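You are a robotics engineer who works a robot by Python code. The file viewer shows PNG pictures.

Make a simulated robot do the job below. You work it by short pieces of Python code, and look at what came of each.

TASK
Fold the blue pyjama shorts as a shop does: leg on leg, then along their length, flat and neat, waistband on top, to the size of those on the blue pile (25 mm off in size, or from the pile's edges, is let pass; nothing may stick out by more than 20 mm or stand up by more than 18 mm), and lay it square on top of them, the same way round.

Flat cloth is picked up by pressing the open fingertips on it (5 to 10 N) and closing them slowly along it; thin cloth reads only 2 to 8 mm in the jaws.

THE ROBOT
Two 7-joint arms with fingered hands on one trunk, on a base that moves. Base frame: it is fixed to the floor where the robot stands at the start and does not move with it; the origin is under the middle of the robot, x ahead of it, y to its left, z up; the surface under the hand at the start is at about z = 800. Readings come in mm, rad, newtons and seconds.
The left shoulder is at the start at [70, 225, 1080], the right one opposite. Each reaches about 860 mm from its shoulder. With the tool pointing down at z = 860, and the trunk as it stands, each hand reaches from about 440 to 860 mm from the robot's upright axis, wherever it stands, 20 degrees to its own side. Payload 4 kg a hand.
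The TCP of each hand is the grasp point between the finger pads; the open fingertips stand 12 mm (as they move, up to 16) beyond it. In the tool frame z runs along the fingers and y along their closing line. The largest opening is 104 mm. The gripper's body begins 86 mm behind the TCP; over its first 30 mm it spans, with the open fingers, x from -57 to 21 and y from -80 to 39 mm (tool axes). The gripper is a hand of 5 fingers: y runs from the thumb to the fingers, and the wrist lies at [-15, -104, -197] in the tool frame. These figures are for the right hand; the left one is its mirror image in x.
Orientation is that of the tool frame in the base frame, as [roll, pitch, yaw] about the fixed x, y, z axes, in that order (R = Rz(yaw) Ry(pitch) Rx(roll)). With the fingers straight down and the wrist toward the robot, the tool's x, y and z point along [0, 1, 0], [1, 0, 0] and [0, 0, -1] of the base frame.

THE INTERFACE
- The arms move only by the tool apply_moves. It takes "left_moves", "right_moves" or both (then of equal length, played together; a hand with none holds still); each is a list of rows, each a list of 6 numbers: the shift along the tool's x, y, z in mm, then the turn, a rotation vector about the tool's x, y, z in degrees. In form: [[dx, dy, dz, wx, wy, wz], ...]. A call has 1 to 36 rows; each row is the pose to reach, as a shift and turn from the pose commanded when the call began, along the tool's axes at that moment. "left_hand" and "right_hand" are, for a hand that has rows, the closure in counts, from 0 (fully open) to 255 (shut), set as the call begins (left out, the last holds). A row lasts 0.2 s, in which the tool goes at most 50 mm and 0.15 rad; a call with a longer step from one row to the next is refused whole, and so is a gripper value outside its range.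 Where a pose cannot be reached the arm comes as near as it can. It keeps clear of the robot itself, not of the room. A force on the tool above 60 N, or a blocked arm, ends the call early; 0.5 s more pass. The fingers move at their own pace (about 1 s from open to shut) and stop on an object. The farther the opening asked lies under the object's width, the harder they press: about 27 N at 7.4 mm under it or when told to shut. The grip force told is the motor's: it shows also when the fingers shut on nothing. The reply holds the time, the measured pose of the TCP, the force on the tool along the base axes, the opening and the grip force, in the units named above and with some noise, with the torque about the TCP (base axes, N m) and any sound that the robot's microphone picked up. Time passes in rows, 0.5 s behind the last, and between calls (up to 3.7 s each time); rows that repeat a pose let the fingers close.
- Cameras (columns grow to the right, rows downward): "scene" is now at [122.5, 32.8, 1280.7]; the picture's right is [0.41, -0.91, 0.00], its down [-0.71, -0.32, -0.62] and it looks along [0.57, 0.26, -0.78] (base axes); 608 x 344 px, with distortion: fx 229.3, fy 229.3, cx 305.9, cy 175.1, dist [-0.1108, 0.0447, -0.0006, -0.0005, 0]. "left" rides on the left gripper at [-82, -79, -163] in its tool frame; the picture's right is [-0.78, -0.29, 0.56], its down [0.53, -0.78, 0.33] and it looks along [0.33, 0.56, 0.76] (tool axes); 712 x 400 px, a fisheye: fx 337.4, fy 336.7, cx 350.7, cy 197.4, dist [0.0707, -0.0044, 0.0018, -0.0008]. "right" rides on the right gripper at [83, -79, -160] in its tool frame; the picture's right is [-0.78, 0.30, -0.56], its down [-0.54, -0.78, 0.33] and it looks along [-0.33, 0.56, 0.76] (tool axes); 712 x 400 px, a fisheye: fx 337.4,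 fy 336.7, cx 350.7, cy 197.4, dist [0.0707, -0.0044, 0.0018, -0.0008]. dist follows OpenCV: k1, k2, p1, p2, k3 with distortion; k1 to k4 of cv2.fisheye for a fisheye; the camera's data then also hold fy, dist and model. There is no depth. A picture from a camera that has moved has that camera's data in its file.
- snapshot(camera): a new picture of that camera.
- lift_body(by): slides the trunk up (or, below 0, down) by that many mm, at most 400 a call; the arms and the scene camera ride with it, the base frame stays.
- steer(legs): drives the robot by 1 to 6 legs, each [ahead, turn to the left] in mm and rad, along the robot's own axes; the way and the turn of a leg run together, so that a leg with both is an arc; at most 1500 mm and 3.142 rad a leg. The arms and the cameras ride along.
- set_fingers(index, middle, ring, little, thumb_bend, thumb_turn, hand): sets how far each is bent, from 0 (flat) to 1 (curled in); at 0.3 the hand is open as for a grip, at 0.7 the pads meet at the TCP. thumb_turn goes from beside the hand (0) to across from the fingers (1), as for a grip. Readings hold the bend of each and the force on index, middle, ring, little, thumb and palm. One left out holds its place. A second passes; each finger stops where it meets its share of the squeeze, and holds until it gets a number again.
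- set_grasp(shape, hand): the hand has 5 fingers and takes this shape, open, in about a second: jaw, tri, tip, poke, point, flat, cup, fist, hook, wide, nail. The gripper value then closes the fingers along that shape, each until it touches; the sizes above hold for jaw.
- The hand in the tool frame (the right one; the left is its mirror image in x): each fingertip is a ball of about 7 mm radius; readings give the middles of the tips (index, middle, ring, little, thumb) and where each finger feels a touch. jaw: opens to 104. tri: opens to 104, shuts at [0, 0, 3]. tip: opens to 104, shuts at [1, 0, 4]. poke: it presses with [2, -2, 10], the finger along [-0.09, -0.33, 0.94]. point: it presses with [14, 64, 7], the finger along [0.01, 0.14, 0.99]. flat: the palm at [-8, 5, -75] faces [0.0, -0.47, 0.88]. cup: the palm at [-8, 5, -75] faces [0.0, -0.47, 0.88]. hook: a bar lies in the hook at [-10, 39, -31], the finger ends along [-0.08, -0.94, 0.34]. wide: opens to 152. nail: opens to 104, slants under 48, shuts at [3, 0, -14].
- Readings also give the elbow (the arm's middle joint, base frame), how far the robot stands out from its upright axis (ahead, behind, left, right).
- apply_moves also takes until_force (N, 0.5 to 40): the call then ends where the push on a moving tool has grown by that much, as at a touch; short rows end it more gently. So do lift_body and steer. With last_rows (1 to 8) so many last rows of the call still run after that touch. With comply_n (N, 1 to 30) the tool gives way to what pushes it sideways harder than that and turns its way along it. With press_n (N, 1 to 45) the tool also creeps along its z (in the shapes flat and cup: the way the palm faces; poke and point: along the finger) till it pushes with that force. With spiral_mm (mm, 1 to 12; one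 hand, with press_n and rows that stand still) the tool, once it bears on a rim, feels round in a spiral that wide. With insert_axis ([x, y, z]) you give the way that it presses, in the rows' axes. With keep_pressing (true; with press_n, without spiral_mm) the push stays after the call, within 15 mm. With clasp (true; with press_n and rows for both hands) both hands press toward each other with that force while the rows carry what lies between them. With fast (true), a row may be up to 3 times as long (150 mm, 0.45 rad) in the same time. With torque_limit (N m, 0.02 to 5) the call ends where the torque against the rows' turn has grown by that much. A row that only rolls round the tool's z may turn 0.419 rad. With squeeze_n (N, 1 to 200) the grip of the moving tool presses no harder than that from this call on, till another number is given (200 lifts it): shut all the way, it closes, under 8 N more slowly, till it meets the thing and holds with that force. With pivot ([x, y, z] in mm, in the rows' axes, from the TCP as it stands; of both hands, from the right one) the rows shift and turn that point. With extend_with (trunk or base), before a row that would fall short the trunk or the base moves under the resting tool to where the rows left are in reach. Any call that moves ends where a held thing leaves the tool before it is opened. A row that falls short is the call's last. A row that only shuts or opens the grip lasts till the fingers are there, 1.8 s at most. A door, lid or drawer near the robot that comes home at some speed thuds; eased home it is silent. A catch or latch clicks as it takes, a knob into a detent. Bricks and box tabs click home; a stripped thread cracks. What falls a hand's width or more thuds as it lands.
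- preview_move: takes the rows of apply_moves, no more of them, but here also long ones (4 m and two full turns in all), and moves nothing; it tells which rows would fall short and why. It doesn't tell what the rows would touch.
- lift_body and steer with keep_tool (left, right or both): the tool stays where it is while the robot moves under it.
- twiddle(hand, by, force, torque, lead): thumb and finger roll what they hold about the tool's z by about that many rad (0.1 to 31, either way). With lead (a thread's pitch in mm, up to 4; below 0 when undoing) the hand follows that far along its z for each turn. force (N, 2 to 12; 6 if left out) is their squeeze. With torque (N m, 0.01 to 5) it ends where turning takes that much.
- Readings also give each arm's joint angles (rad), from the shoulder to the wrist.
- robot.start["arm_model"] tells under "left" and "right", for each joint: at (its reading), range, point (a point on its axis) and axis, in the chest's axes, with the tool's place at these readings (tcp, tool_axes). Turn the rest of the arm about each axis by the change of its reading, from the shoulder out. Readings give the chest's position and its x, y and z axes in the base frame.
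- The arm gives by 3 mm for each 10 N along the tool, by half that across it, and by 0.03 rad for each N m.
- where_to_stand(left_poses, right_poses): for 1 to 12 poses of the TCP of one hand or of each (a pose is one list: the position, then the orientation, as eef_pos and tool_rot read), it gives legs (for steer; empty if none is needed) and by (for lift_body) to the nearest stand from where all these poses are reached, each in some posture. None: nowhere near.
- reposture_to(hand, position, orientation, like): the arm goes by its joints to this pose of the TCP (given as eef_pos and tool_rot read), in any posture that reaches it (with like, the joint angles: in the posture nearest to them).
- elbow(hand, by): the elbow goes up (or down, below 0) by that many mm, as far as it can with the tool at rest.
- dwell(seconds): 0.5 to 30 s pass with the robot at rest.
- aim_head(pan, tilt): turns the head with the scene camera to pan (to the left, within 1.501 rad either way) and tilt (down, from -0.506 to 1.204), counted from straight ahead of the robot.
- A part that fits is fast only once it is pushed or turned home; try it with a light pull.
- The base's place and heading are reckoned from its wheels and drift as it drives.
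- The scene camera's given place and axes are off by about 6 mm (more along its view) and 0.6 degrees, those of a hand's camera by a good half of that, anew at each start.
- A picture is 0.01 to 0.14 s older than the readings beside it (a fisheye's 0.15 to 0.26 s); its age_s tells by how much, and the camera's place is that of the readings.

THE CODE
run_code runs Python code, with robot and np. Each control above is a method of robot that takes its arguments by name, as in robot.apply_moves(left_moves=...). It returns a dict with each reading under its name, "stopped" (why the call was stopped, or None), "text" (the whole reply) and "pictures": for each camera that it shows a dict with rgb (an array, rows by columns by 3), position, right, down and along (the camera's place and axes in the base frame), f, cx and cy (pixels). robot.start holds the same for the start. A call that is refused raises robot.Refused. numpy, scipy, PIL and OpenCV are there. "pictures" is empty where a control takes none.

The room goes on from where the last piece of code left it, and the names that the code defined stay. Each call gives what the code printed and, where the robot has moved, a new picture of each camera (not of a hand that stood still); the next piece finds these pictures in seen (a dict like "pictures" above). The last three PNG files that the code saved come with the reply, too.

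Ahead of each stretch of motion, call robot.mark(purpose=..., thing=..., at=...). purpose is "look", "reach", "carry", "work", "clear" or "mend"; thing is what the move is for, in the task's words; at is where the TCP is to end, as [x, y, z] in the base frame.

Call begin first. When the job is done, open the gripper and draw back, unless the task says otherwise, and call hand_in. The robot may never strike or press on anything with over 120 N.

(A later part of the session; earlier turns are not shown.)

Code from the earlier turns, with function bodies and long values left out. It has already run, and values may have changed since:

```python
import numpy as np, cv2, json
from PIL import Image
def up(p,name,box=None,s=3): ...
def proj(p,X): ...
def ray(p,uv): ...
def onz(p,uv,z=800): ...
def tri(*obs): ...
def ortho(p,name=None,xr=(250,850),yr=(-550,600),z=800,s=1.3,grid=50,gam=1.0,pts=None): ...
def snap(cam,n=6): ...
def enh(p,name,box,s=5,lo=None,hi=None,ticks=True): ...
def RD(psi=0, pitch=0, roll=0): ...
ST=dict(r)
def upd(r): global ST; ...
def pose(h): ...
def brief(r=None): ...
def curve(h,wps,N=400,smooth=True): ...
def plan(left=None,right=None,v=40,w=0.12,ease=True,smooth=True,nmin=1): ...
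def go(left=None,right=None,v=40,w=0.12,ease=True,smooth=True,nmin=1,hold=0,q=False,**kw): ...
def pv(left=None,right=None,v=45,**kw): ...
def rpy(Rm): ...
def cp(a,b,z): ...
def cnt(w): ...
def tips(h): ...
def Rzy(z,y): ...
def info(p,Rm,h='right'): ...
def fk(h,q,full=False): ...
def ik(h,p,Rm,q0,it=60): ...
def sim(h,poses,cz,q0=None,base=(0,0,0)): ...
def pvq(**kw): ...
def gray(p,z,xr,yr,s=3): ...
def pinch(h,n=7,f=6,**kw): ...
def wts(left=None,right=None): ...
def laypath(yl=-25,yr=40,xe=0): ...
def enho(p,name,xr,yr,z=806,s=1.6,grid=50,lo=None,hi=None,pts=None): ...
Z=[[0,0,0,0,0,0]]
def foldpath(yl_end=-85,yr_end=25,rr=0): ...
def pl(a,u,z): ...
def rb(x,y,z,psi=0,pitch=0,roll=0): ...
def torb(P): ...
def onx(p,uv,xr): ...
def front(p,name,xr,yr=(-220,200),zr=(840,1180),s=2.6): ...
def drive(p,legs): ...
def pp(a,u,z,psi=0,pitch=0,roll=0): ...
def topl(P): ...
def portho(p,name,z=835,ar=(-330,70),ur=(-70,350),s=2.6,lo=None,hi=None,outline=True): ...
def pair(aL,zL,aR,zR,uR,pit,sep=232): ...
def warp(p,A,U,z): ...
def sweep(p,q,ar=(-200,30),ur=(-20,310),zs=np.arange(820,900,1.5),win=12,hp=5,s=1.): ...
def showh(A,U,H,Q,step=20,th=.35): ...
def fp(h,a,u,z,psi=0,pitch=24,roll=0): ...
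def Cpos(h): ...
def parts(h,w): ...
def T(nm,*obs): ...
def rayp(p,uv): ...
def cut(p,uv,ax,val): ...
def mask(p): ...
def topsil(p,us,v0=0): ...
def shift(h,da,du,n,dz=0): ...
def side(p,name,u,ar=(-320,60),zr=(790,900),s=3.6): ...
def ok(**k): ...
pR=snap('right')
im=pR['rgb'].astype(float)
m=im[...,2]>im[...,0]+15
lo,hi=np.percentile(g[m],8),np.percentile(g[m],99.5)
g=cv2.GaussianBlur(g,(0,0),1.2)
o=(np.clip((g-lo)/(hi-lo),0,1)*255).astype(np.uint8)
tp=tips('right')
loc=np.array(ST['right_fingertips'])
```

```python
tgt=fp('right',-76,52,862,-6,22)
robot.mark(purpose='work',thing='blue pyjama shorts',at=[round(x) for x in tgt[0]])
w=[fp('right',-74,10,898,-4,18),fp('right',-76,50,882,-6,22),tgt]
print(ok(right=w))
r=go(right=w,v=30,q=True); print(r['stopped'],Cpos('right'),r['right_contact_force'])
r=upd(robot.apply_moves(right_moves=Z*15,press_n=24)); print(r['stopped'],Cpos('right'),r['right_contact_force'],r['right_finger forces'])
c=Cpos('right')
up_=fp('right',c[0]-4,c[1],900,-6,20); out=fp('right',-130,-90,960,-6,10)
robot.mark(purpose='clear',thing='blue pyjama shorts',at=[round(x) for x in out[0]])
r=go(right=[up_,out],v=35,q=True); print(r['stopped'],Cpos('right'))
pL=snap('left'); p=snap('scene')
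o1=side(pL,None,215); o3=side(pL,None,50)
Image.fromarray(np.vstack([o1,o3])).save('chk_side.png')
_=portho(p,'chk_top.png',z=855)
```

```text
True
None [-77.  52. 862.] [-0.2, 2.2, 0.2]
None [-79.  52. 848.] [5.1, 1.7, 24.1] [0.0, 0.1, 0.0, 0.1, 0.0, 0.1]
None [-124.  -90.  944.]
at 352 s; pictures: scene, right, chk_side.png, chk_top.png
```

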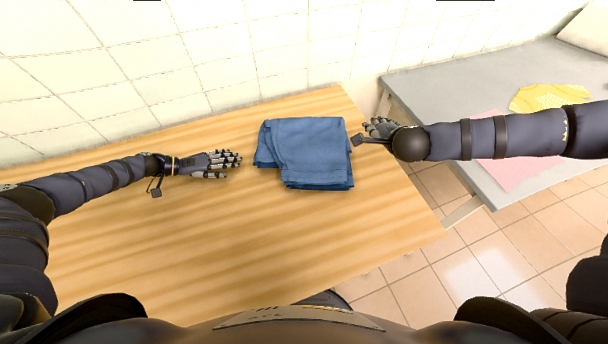

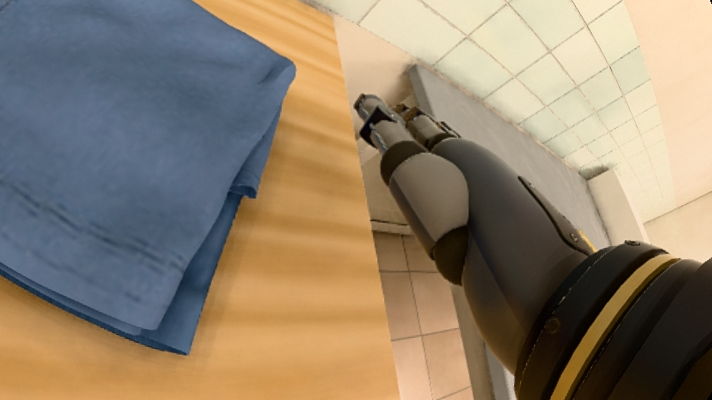

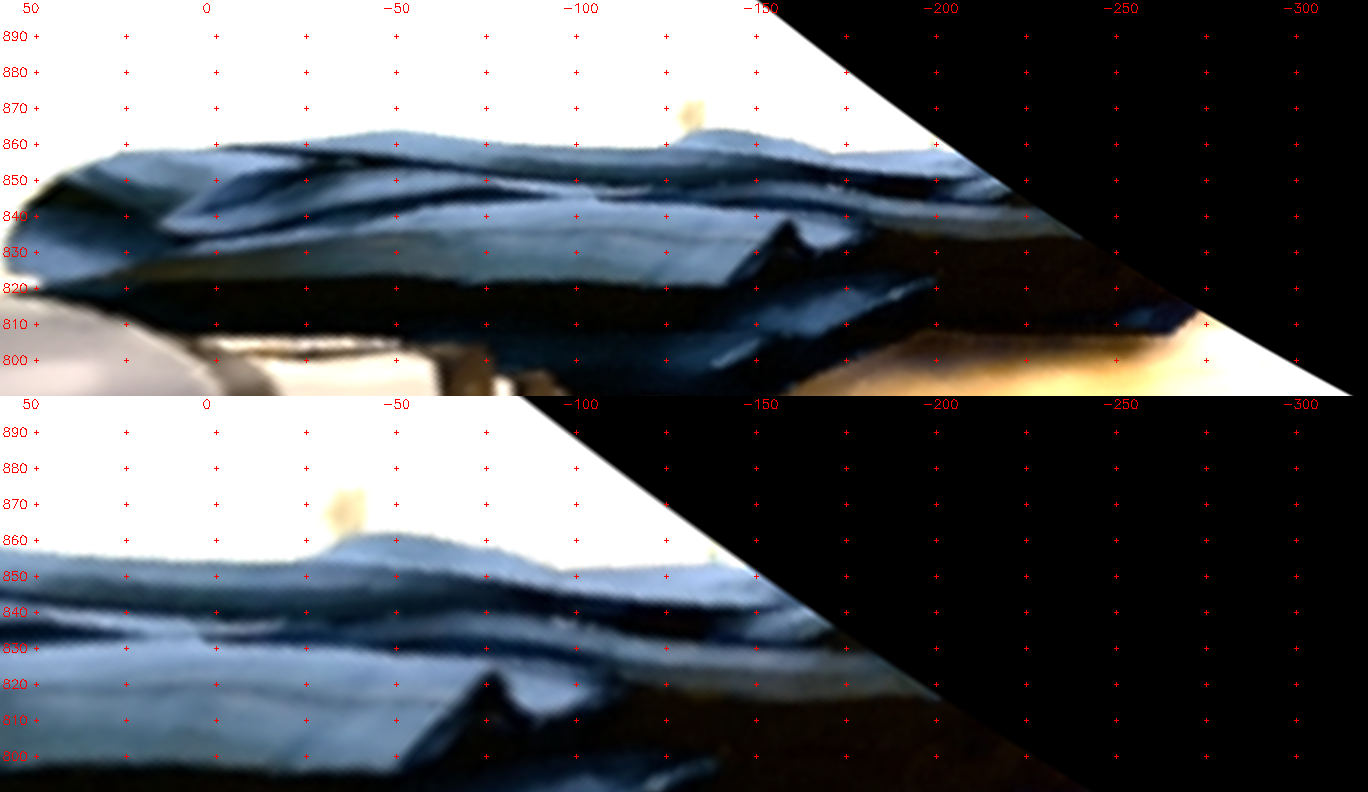

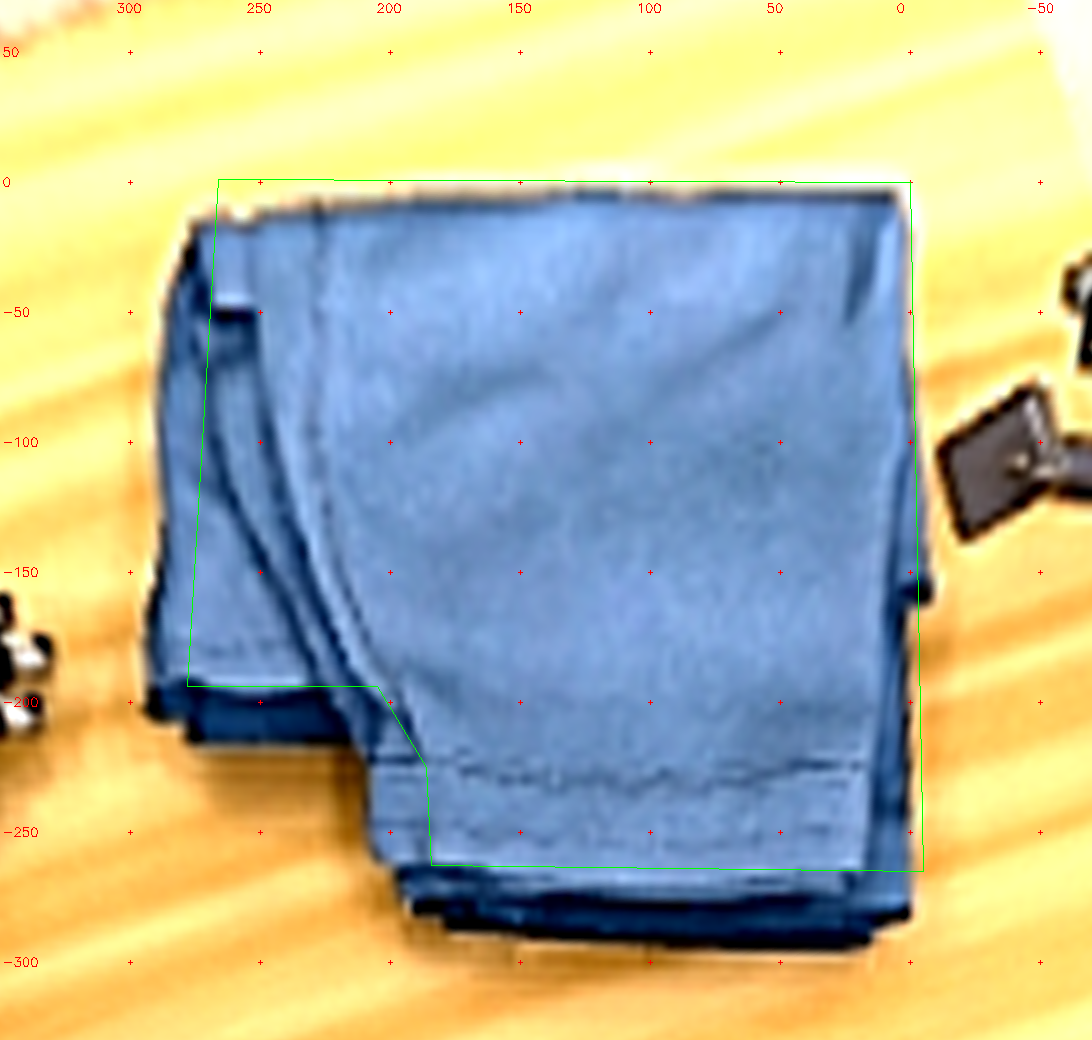

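```python
tgt=fp('right',-54,14,866,-6,22)
w=[fp('right',-70,-5,905,-6,19),fp('right',-55,13,884,-6,22),tgt]
print(ok(right=w+[fp('right',-54,14,845,-6,22)]))
if ok(right=w+[fp('right',-54,14,845,-6,22)]):
    robot.mark(purpose='work',thing='blue pyjama shorts',at=[round(x) for x in tgt[0]])
    r=go(right=w,v=30,q=True); print(r['stopped'],Cpos('right'),r['right_contact_force'])
    r=upd(robot.apply_moves(right_moves=Z*15,press_n=20)); print(r['stopped'],Cpos('right'),r['right_contact_force'],r['right_finger forces'])
    c=Cpos('right')
    up_=fp('right',c[0]-4,c[1],905,-6,20); out=fp('right',-200,-100,1000,-6,8)
    robot.mark(purpose='clear',thing='blue pyjama shorts',at=[round(x) for x in out[0]])
    r=go(right=[up_,out],v=35,q=True); print(r['stopped'],Cpos('right'))
    pL=snap('left'); p=snap('scene')
    o1=side(pL,None,215); o3=side(pL,None,10)
    Image.fromarray(np.vstack([o1,o3])).save('chk_side.png')
    _=portho(p,'chk_top.png',z=855)
```

```text
True
None [-54.  14. 866.] [0.5, 1.3, 0.2]
None [-55.  15. 851.] [1.7, 2.6, 3.5] [0.1, 0.0, 0.1, 0.0, 0.0, 0.0]
None [-199. -103.  997.]
at 358 s; pictures: scene, right, chk_side.png, chk_top.png
```

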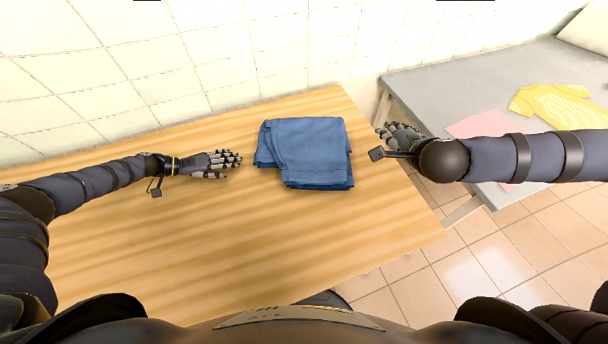

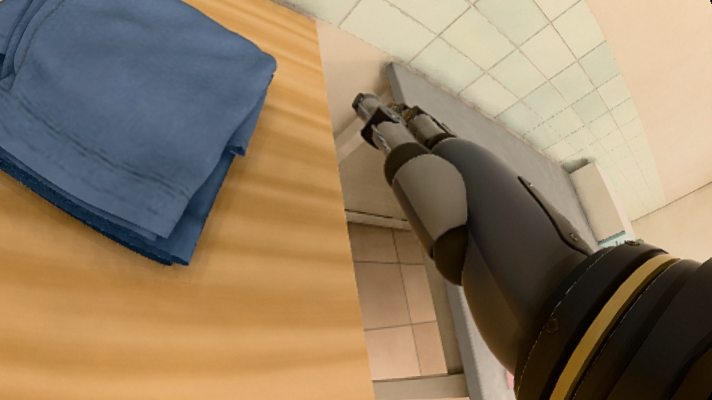

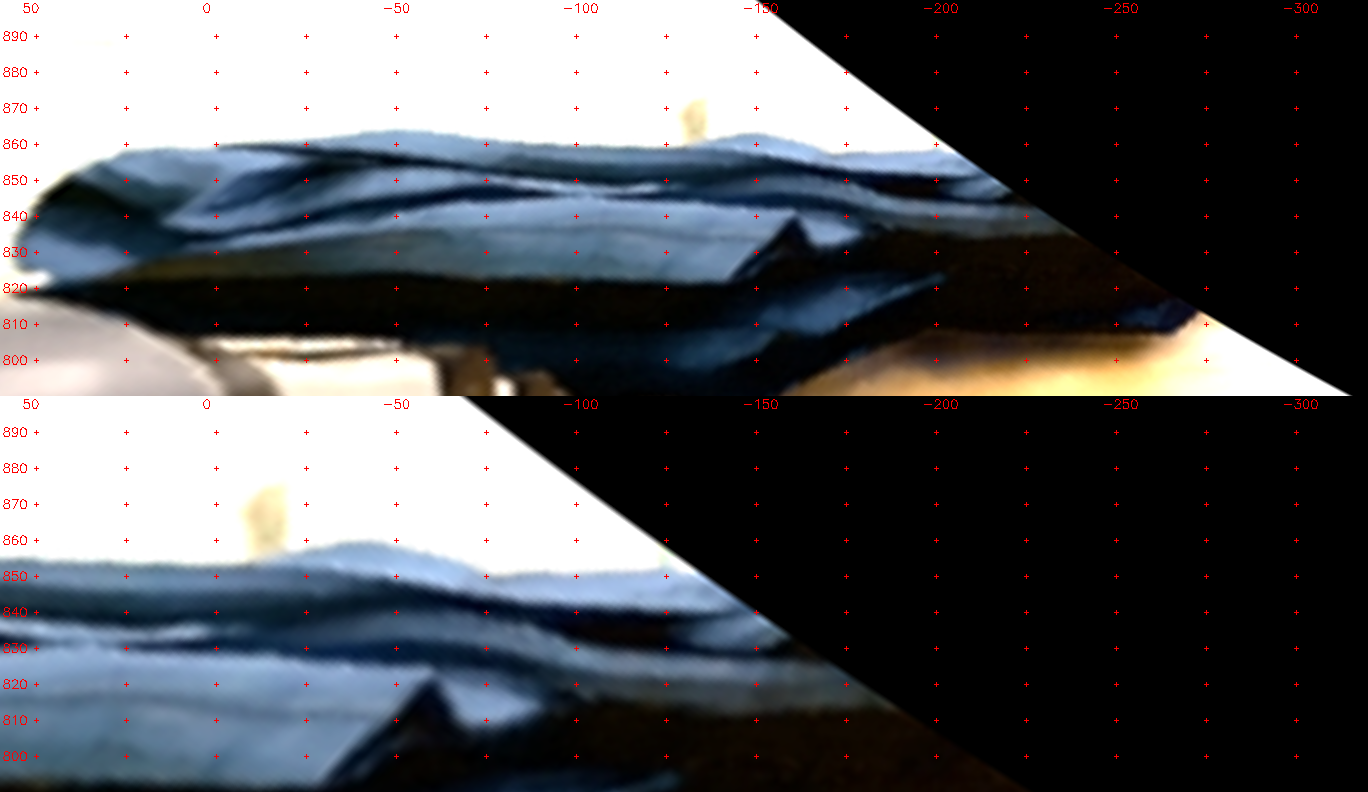

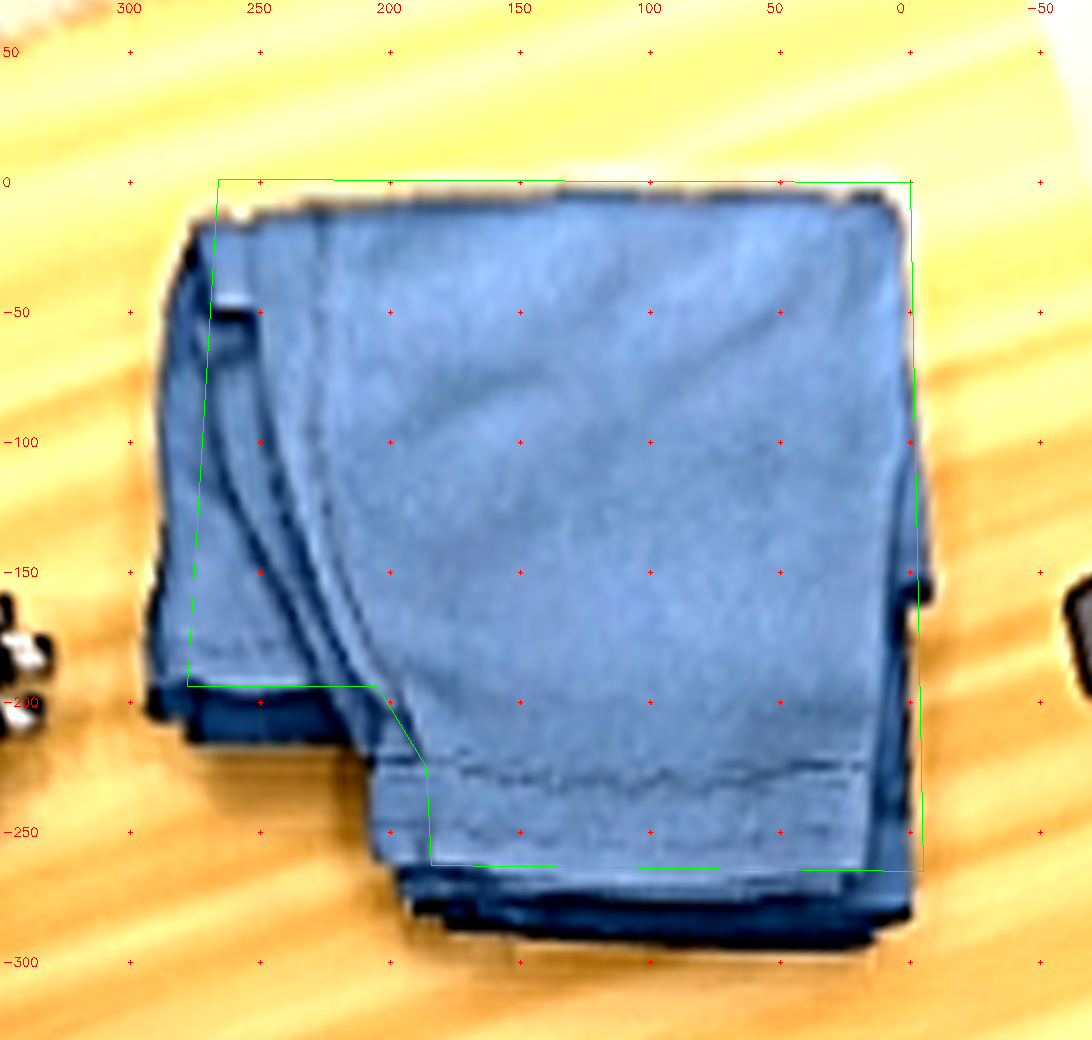

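```python
loc=np.array(ST['left_fingertips'])
tgt=fp('left',-56,212,866,-66,25)
P,Rm=tgt
print([topl(np.array(P)+Rm@t).tolist() for t in loc],'palm',topl(np.array(P)+Rm@np.array([8,5,-75.])))
w=[fp('left',-150,375,872,-71,26),fp('left',-75,260,898,-67,25),fp('left',-57,214,885,-66,25),tgt]
good=ok(left=w+[fp('left',-56,212,845,-66,25)]); print(good)
if good:
    robot.mark(purpose='work',thing='blue pyjama shorts',at=[round(x) for x in tgt[0]])
    r=go(left=w,v=32,q=True); print(r['stopped'],Cpos('left'),r['left_contact_force'])
    r=upd(robot.apply_moves(left_moves=Z*16,press_n=24)); print(r['stopped'],Cpos('left'),r['left_contact_force'],r['left_finger forces'])
    c=Cpos('left')
    up_=fp('left',c[0]-2,c[1]+4,905,-66,24); out=fp('left',-190,410,965,-60,22)
    print(ok(left=[up_,out]))
    robot.mark(purpose='clear',thing='blue pyjama shorts',at=[round(x) for x in out[0]])
    r=go(left=[up_,out],v=35,q=True); print(r['stopped'],Cpos('left'))
    pL=snap('left'); p=snap('scene'); pR=snap('right')
    Image.fromarray(p['rgb']).resize((1216,688),Image.LANCZOS).save('chk_scene.png')
    _=portho(p,'chk_top.png',z=852)
    Image.fromarray(np.clip(pL['rgb']*1.4,0,255).astype(np.uint8)).resize((1424,800),Image.LANCZOS).save('chk_L.png')
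```

```text
[[-65.0, 175.0, 862.0], [-40.0, 174.0, 862.0], [-24.0, 192.0, 863.0], [-14.0, 224.0, 864.0], [-110.0, 205.0, 866.0]] palm [-90. 278. 870.]
True
None [-56. 212. 866.] [0.0, -1.7, -1.1]
None [-56. 213. 848.] [-0.7, -2.7, 23.1] [0.0, 0.1, 0.1, 0.1, 0.0, 0.0]
True
None [-189.  405.  957.]
at 366 s; pictures: scene, left, chk_scene.png, chk_top.png, chk_L.png
```

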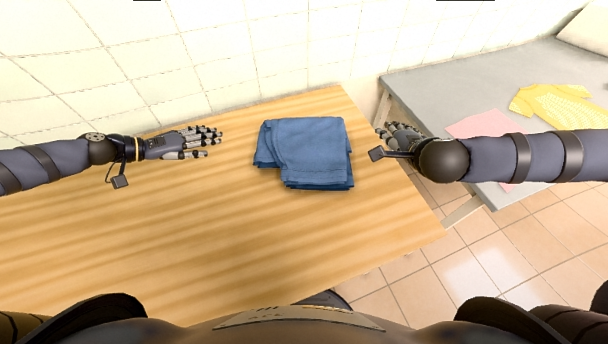

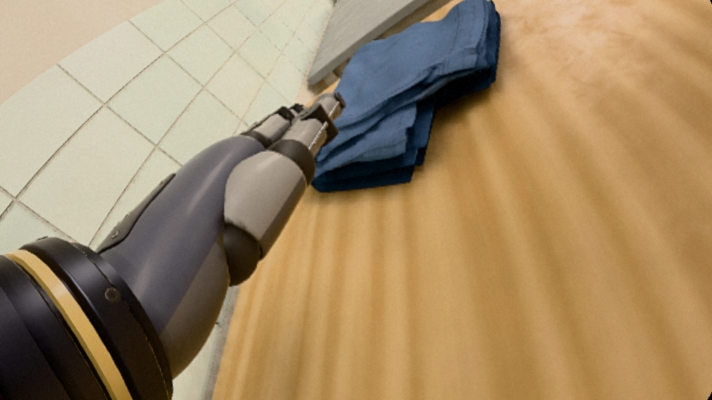

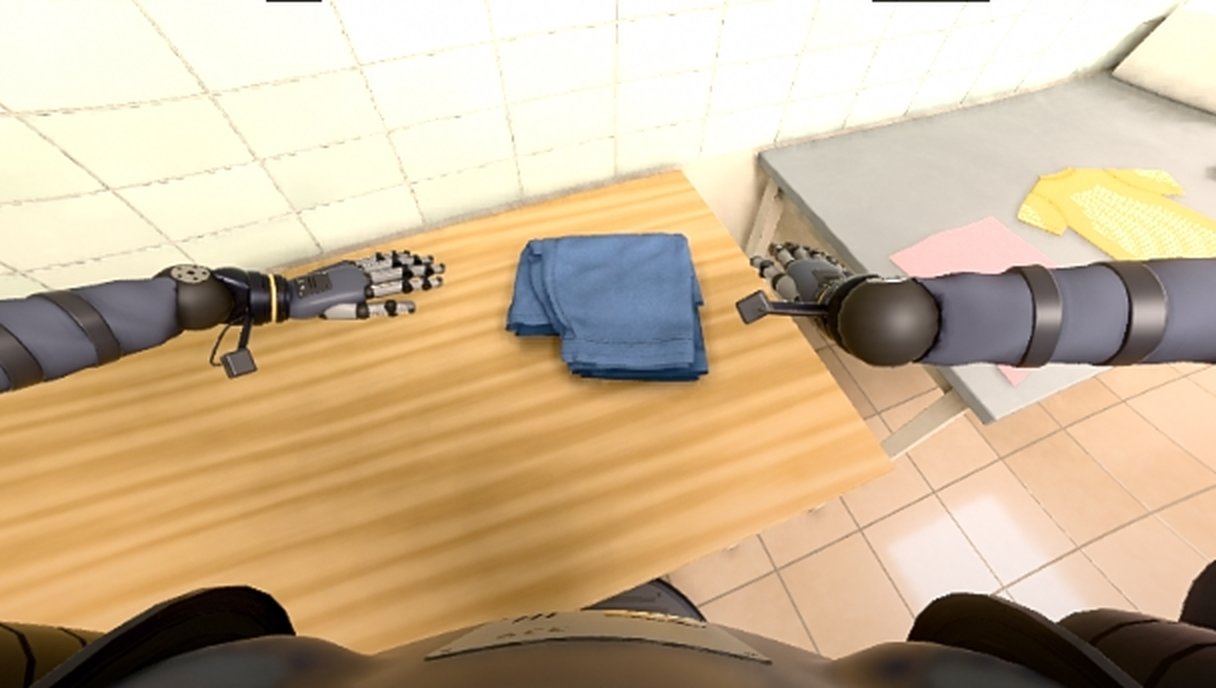

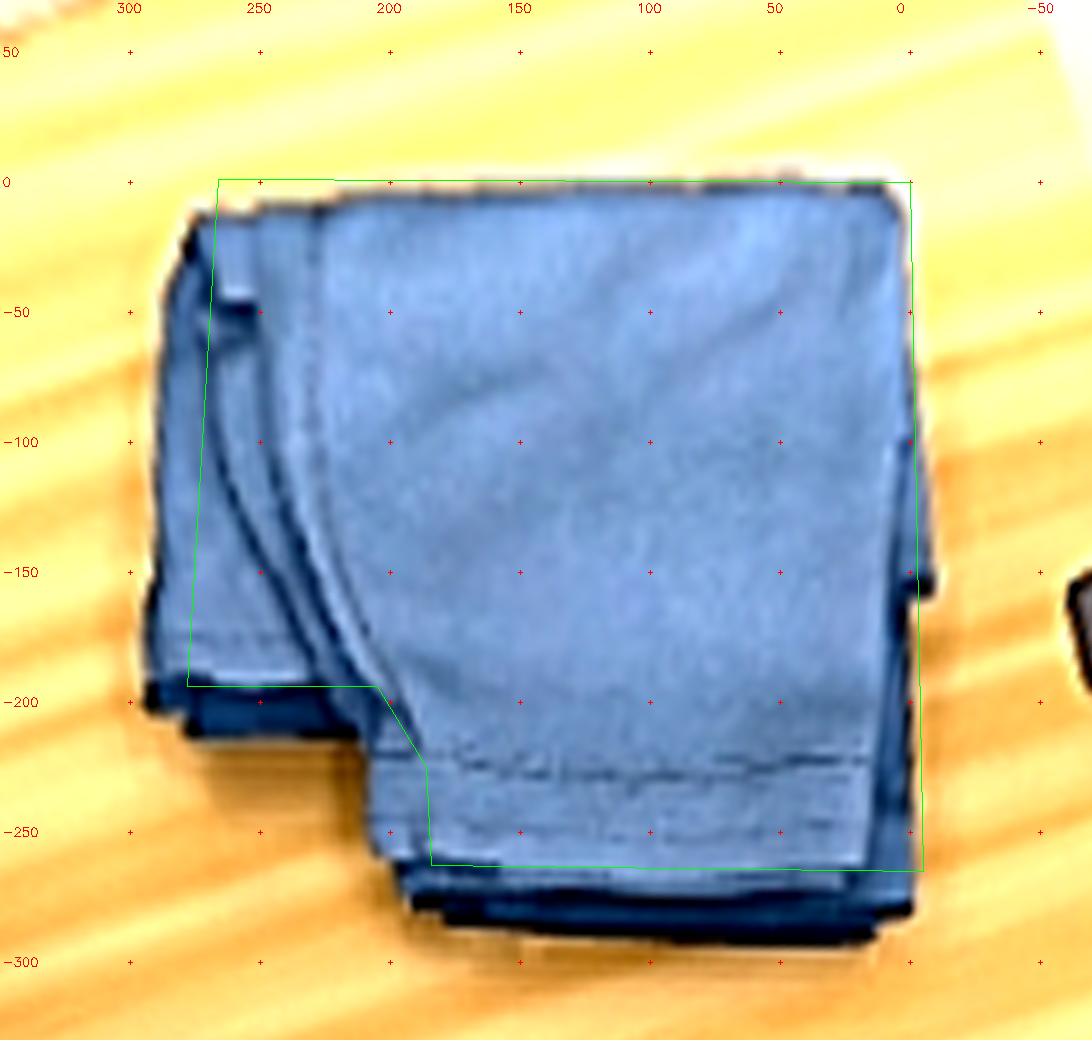

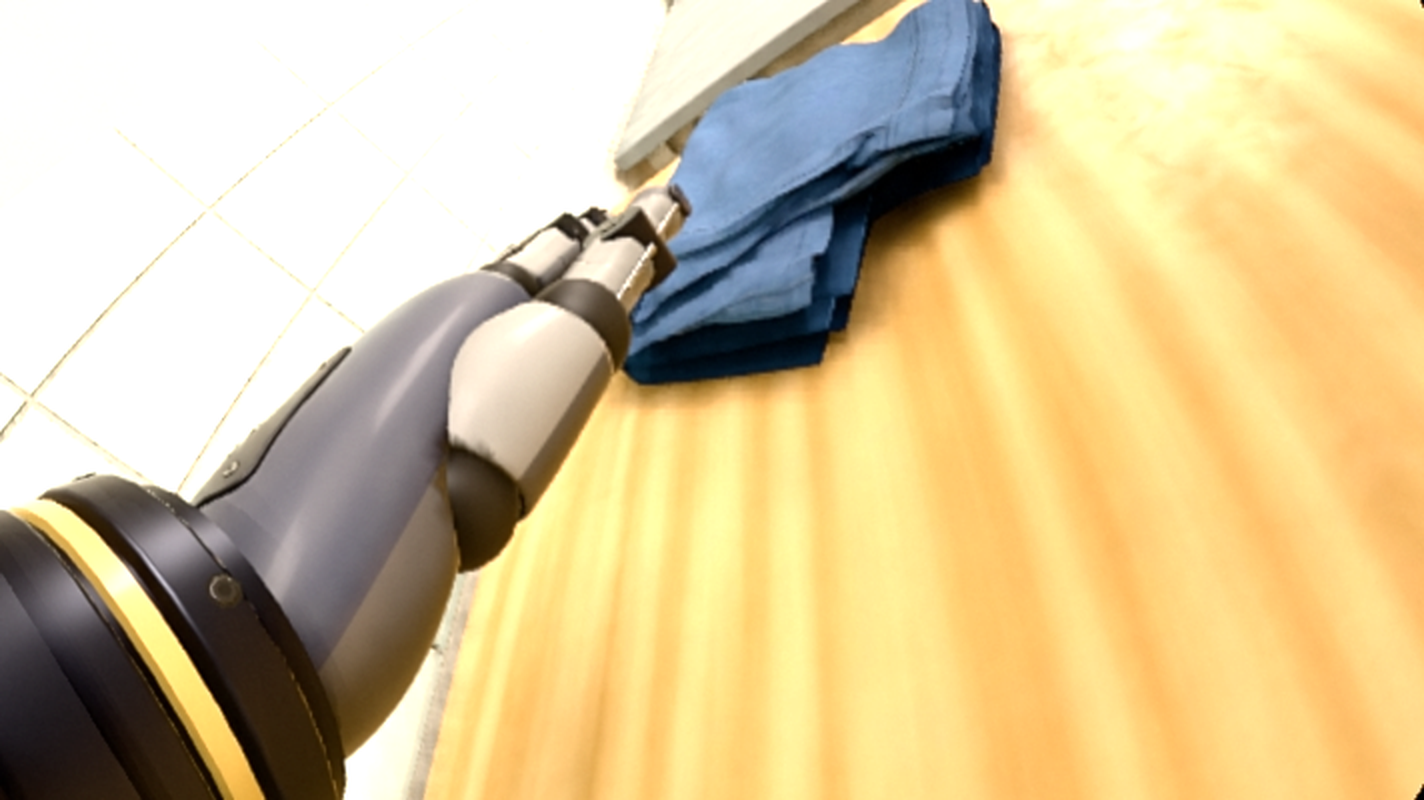

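```python
for h in ('left','right'):
    print(h,ST[h+'_shape'],ST[h+'_gripper_width'],ST[h+'_gripper_force'],ST[h+'_bend'],ST[h+'_contact_force'],[topl(t).tolist() for t in tips(h)], topl(pose(h)[0]))
```

```text
left flat 0.0 0.1 [0.0, 0.0, 0.0, 0.0, 0.7, 0.0] [-1.1, -0.5, -1.5] [[-195.0, 367.0, 951.0], [-170.0, 369.0, 950.0], [-155.0, 389.0, 952.0], [-149.0, 421.0, 955.0], [-242.0, 392.0, 959.0]] [-226.  445.  896.]
right flat 95.9 0.0 [0.0, 0.0, 0.0, 0.0, 0.32, 0.0] [-1.3, 1.7, 0.1] [[-169.0, -82.0, 985.0], [-161.0, -106.0, 981.0], [-171.0, -127.0, 985.0], [-198.0, -146.0, 994.0], [-208.0, -50.0, 1002.0]] [-261.  -85.  948.]
at 366 s; pictures: none, as the robot has not moved
```

```python
L=fp('left',-260,450,1020,-50,14); Rr=fp('right',-260,-115,1040,-4,4)
print(ok(left=[L],right=[Rr]))
robot.mark(purpose='clear',thing='blue pyjama shorts',at=[round(x) for x in L[0]])
r=go(left=[L],right=[Rr],v=30,q=True,left_hand=0,right_hand=0)
for h in ('left','right'):
    print(h,r['stopped'],ST[h+'_shape'],ST[h+'_gripper_width'],ST[h+'_gripper_force'],ST[h+'_bend'],ST[h+'_contact_force'],Cpos(h))
p=snap('scene'); _=portho(p,'chk_top.png',z=852)
```

```text
False
left None flat 0.0 0.1 [0.0, 0.0, 0.0, 0.0, 0.7, 0.0] [-1.0, -1.3, -1.1] [-251.  444. 1012.]
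right None flat 95.9 0.1 [0.0, 0.0, 0.0, 0.0, 0.32, 0.0] [1.0, 1.7, -0.8] [-239. -111. 1026.]
at 368 s; pictures: scene, right, left, chk_top.png
```

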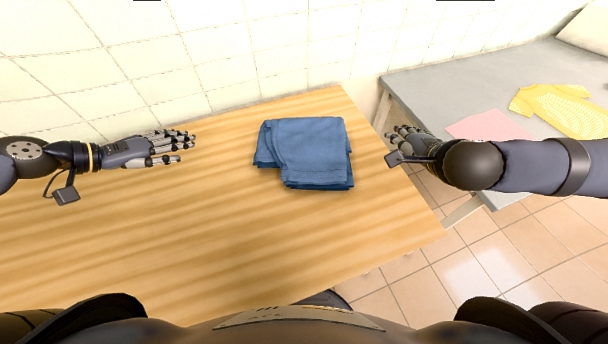

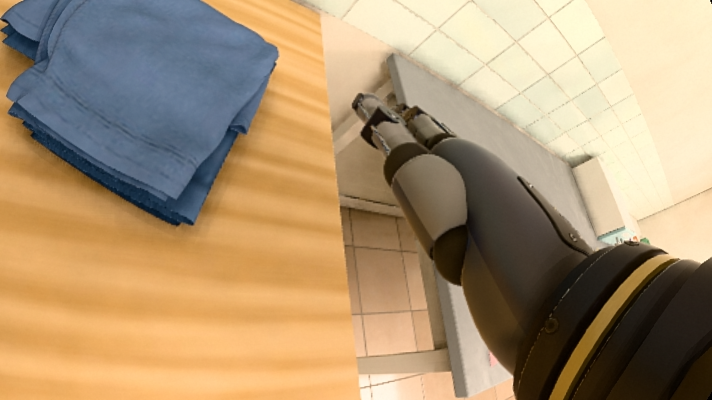

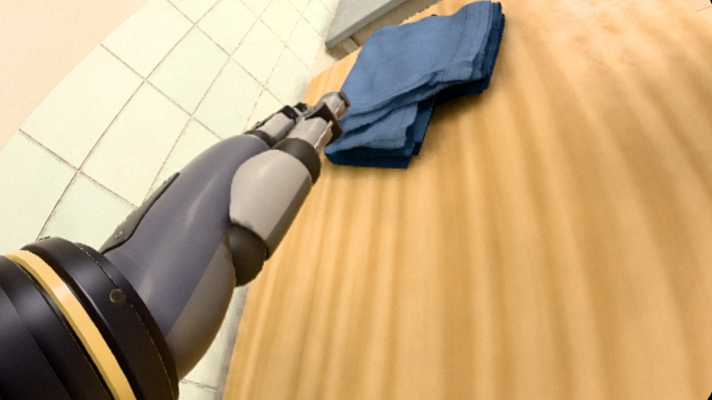

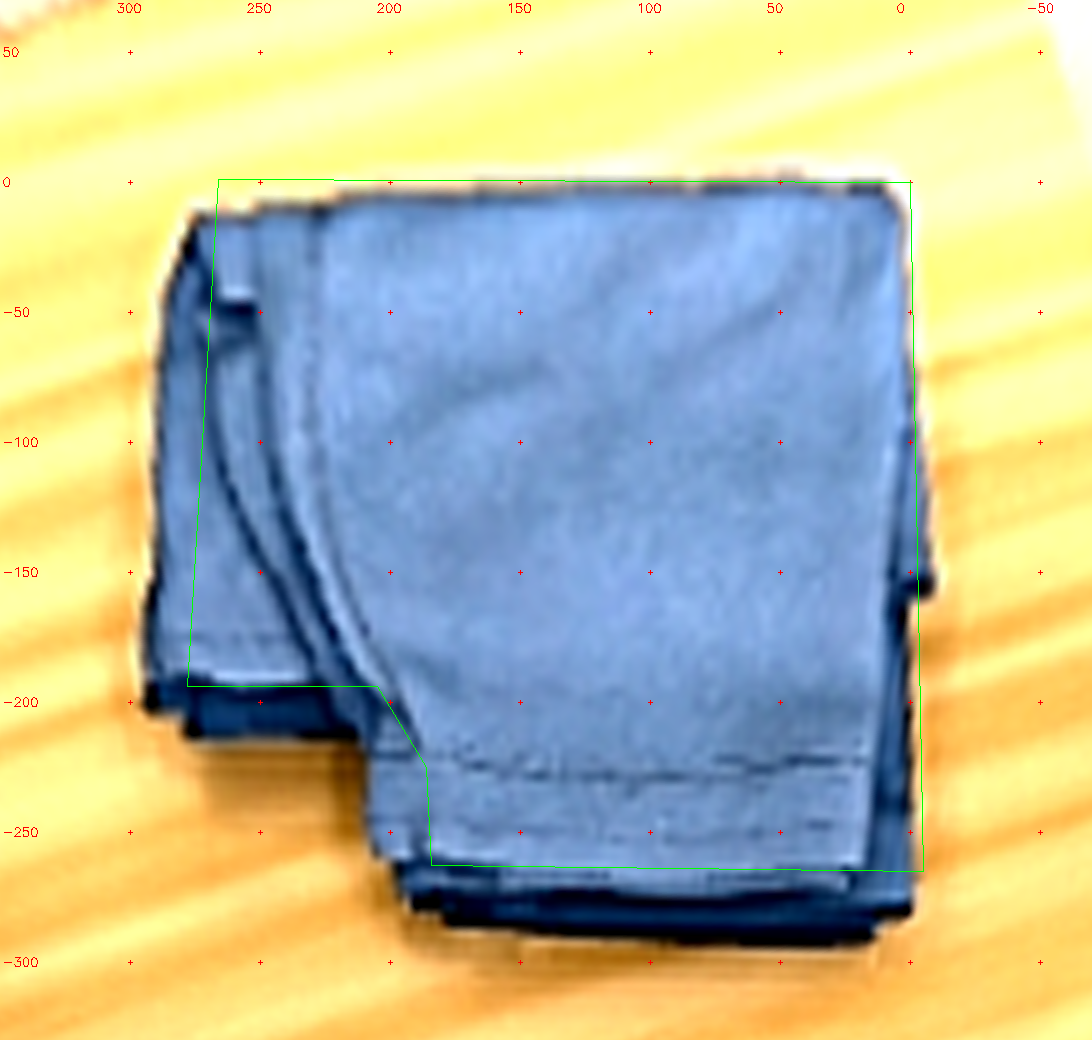

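```python
r=upd(robot.set_grasp(shape='jaw',hand='left'))
print(r['stopped'],r['left_shape'],r['left_gripper_width'],r['left_gripper_force'],r['left_bend'],r['left_contact_force'],[topl(t).tolist() for t in tips('left')])
```

```text
None jaw 97.0 0.1 [0.3, 0.27, 0.28, 0.27, 0.33, 0.9] [-1.3, -1.2, -1.3] [[-265.0, 431.0, 969.0], [-250.0, 440.0, 967.0], [-236.0, 452.0, 972.0], [-230.0, 469.0, 989.0], [-337.0, 513.0, 938.0]]
at 369 s; pictures: scene, left
```

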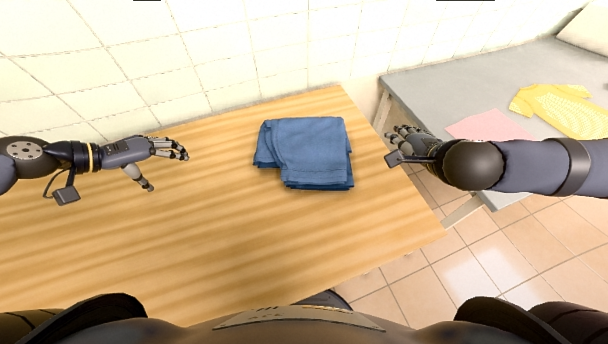

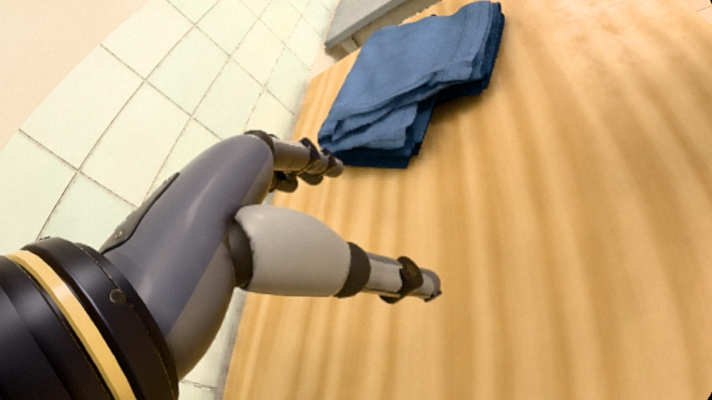

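Request:
hand_in()

```text
Handed in.
```

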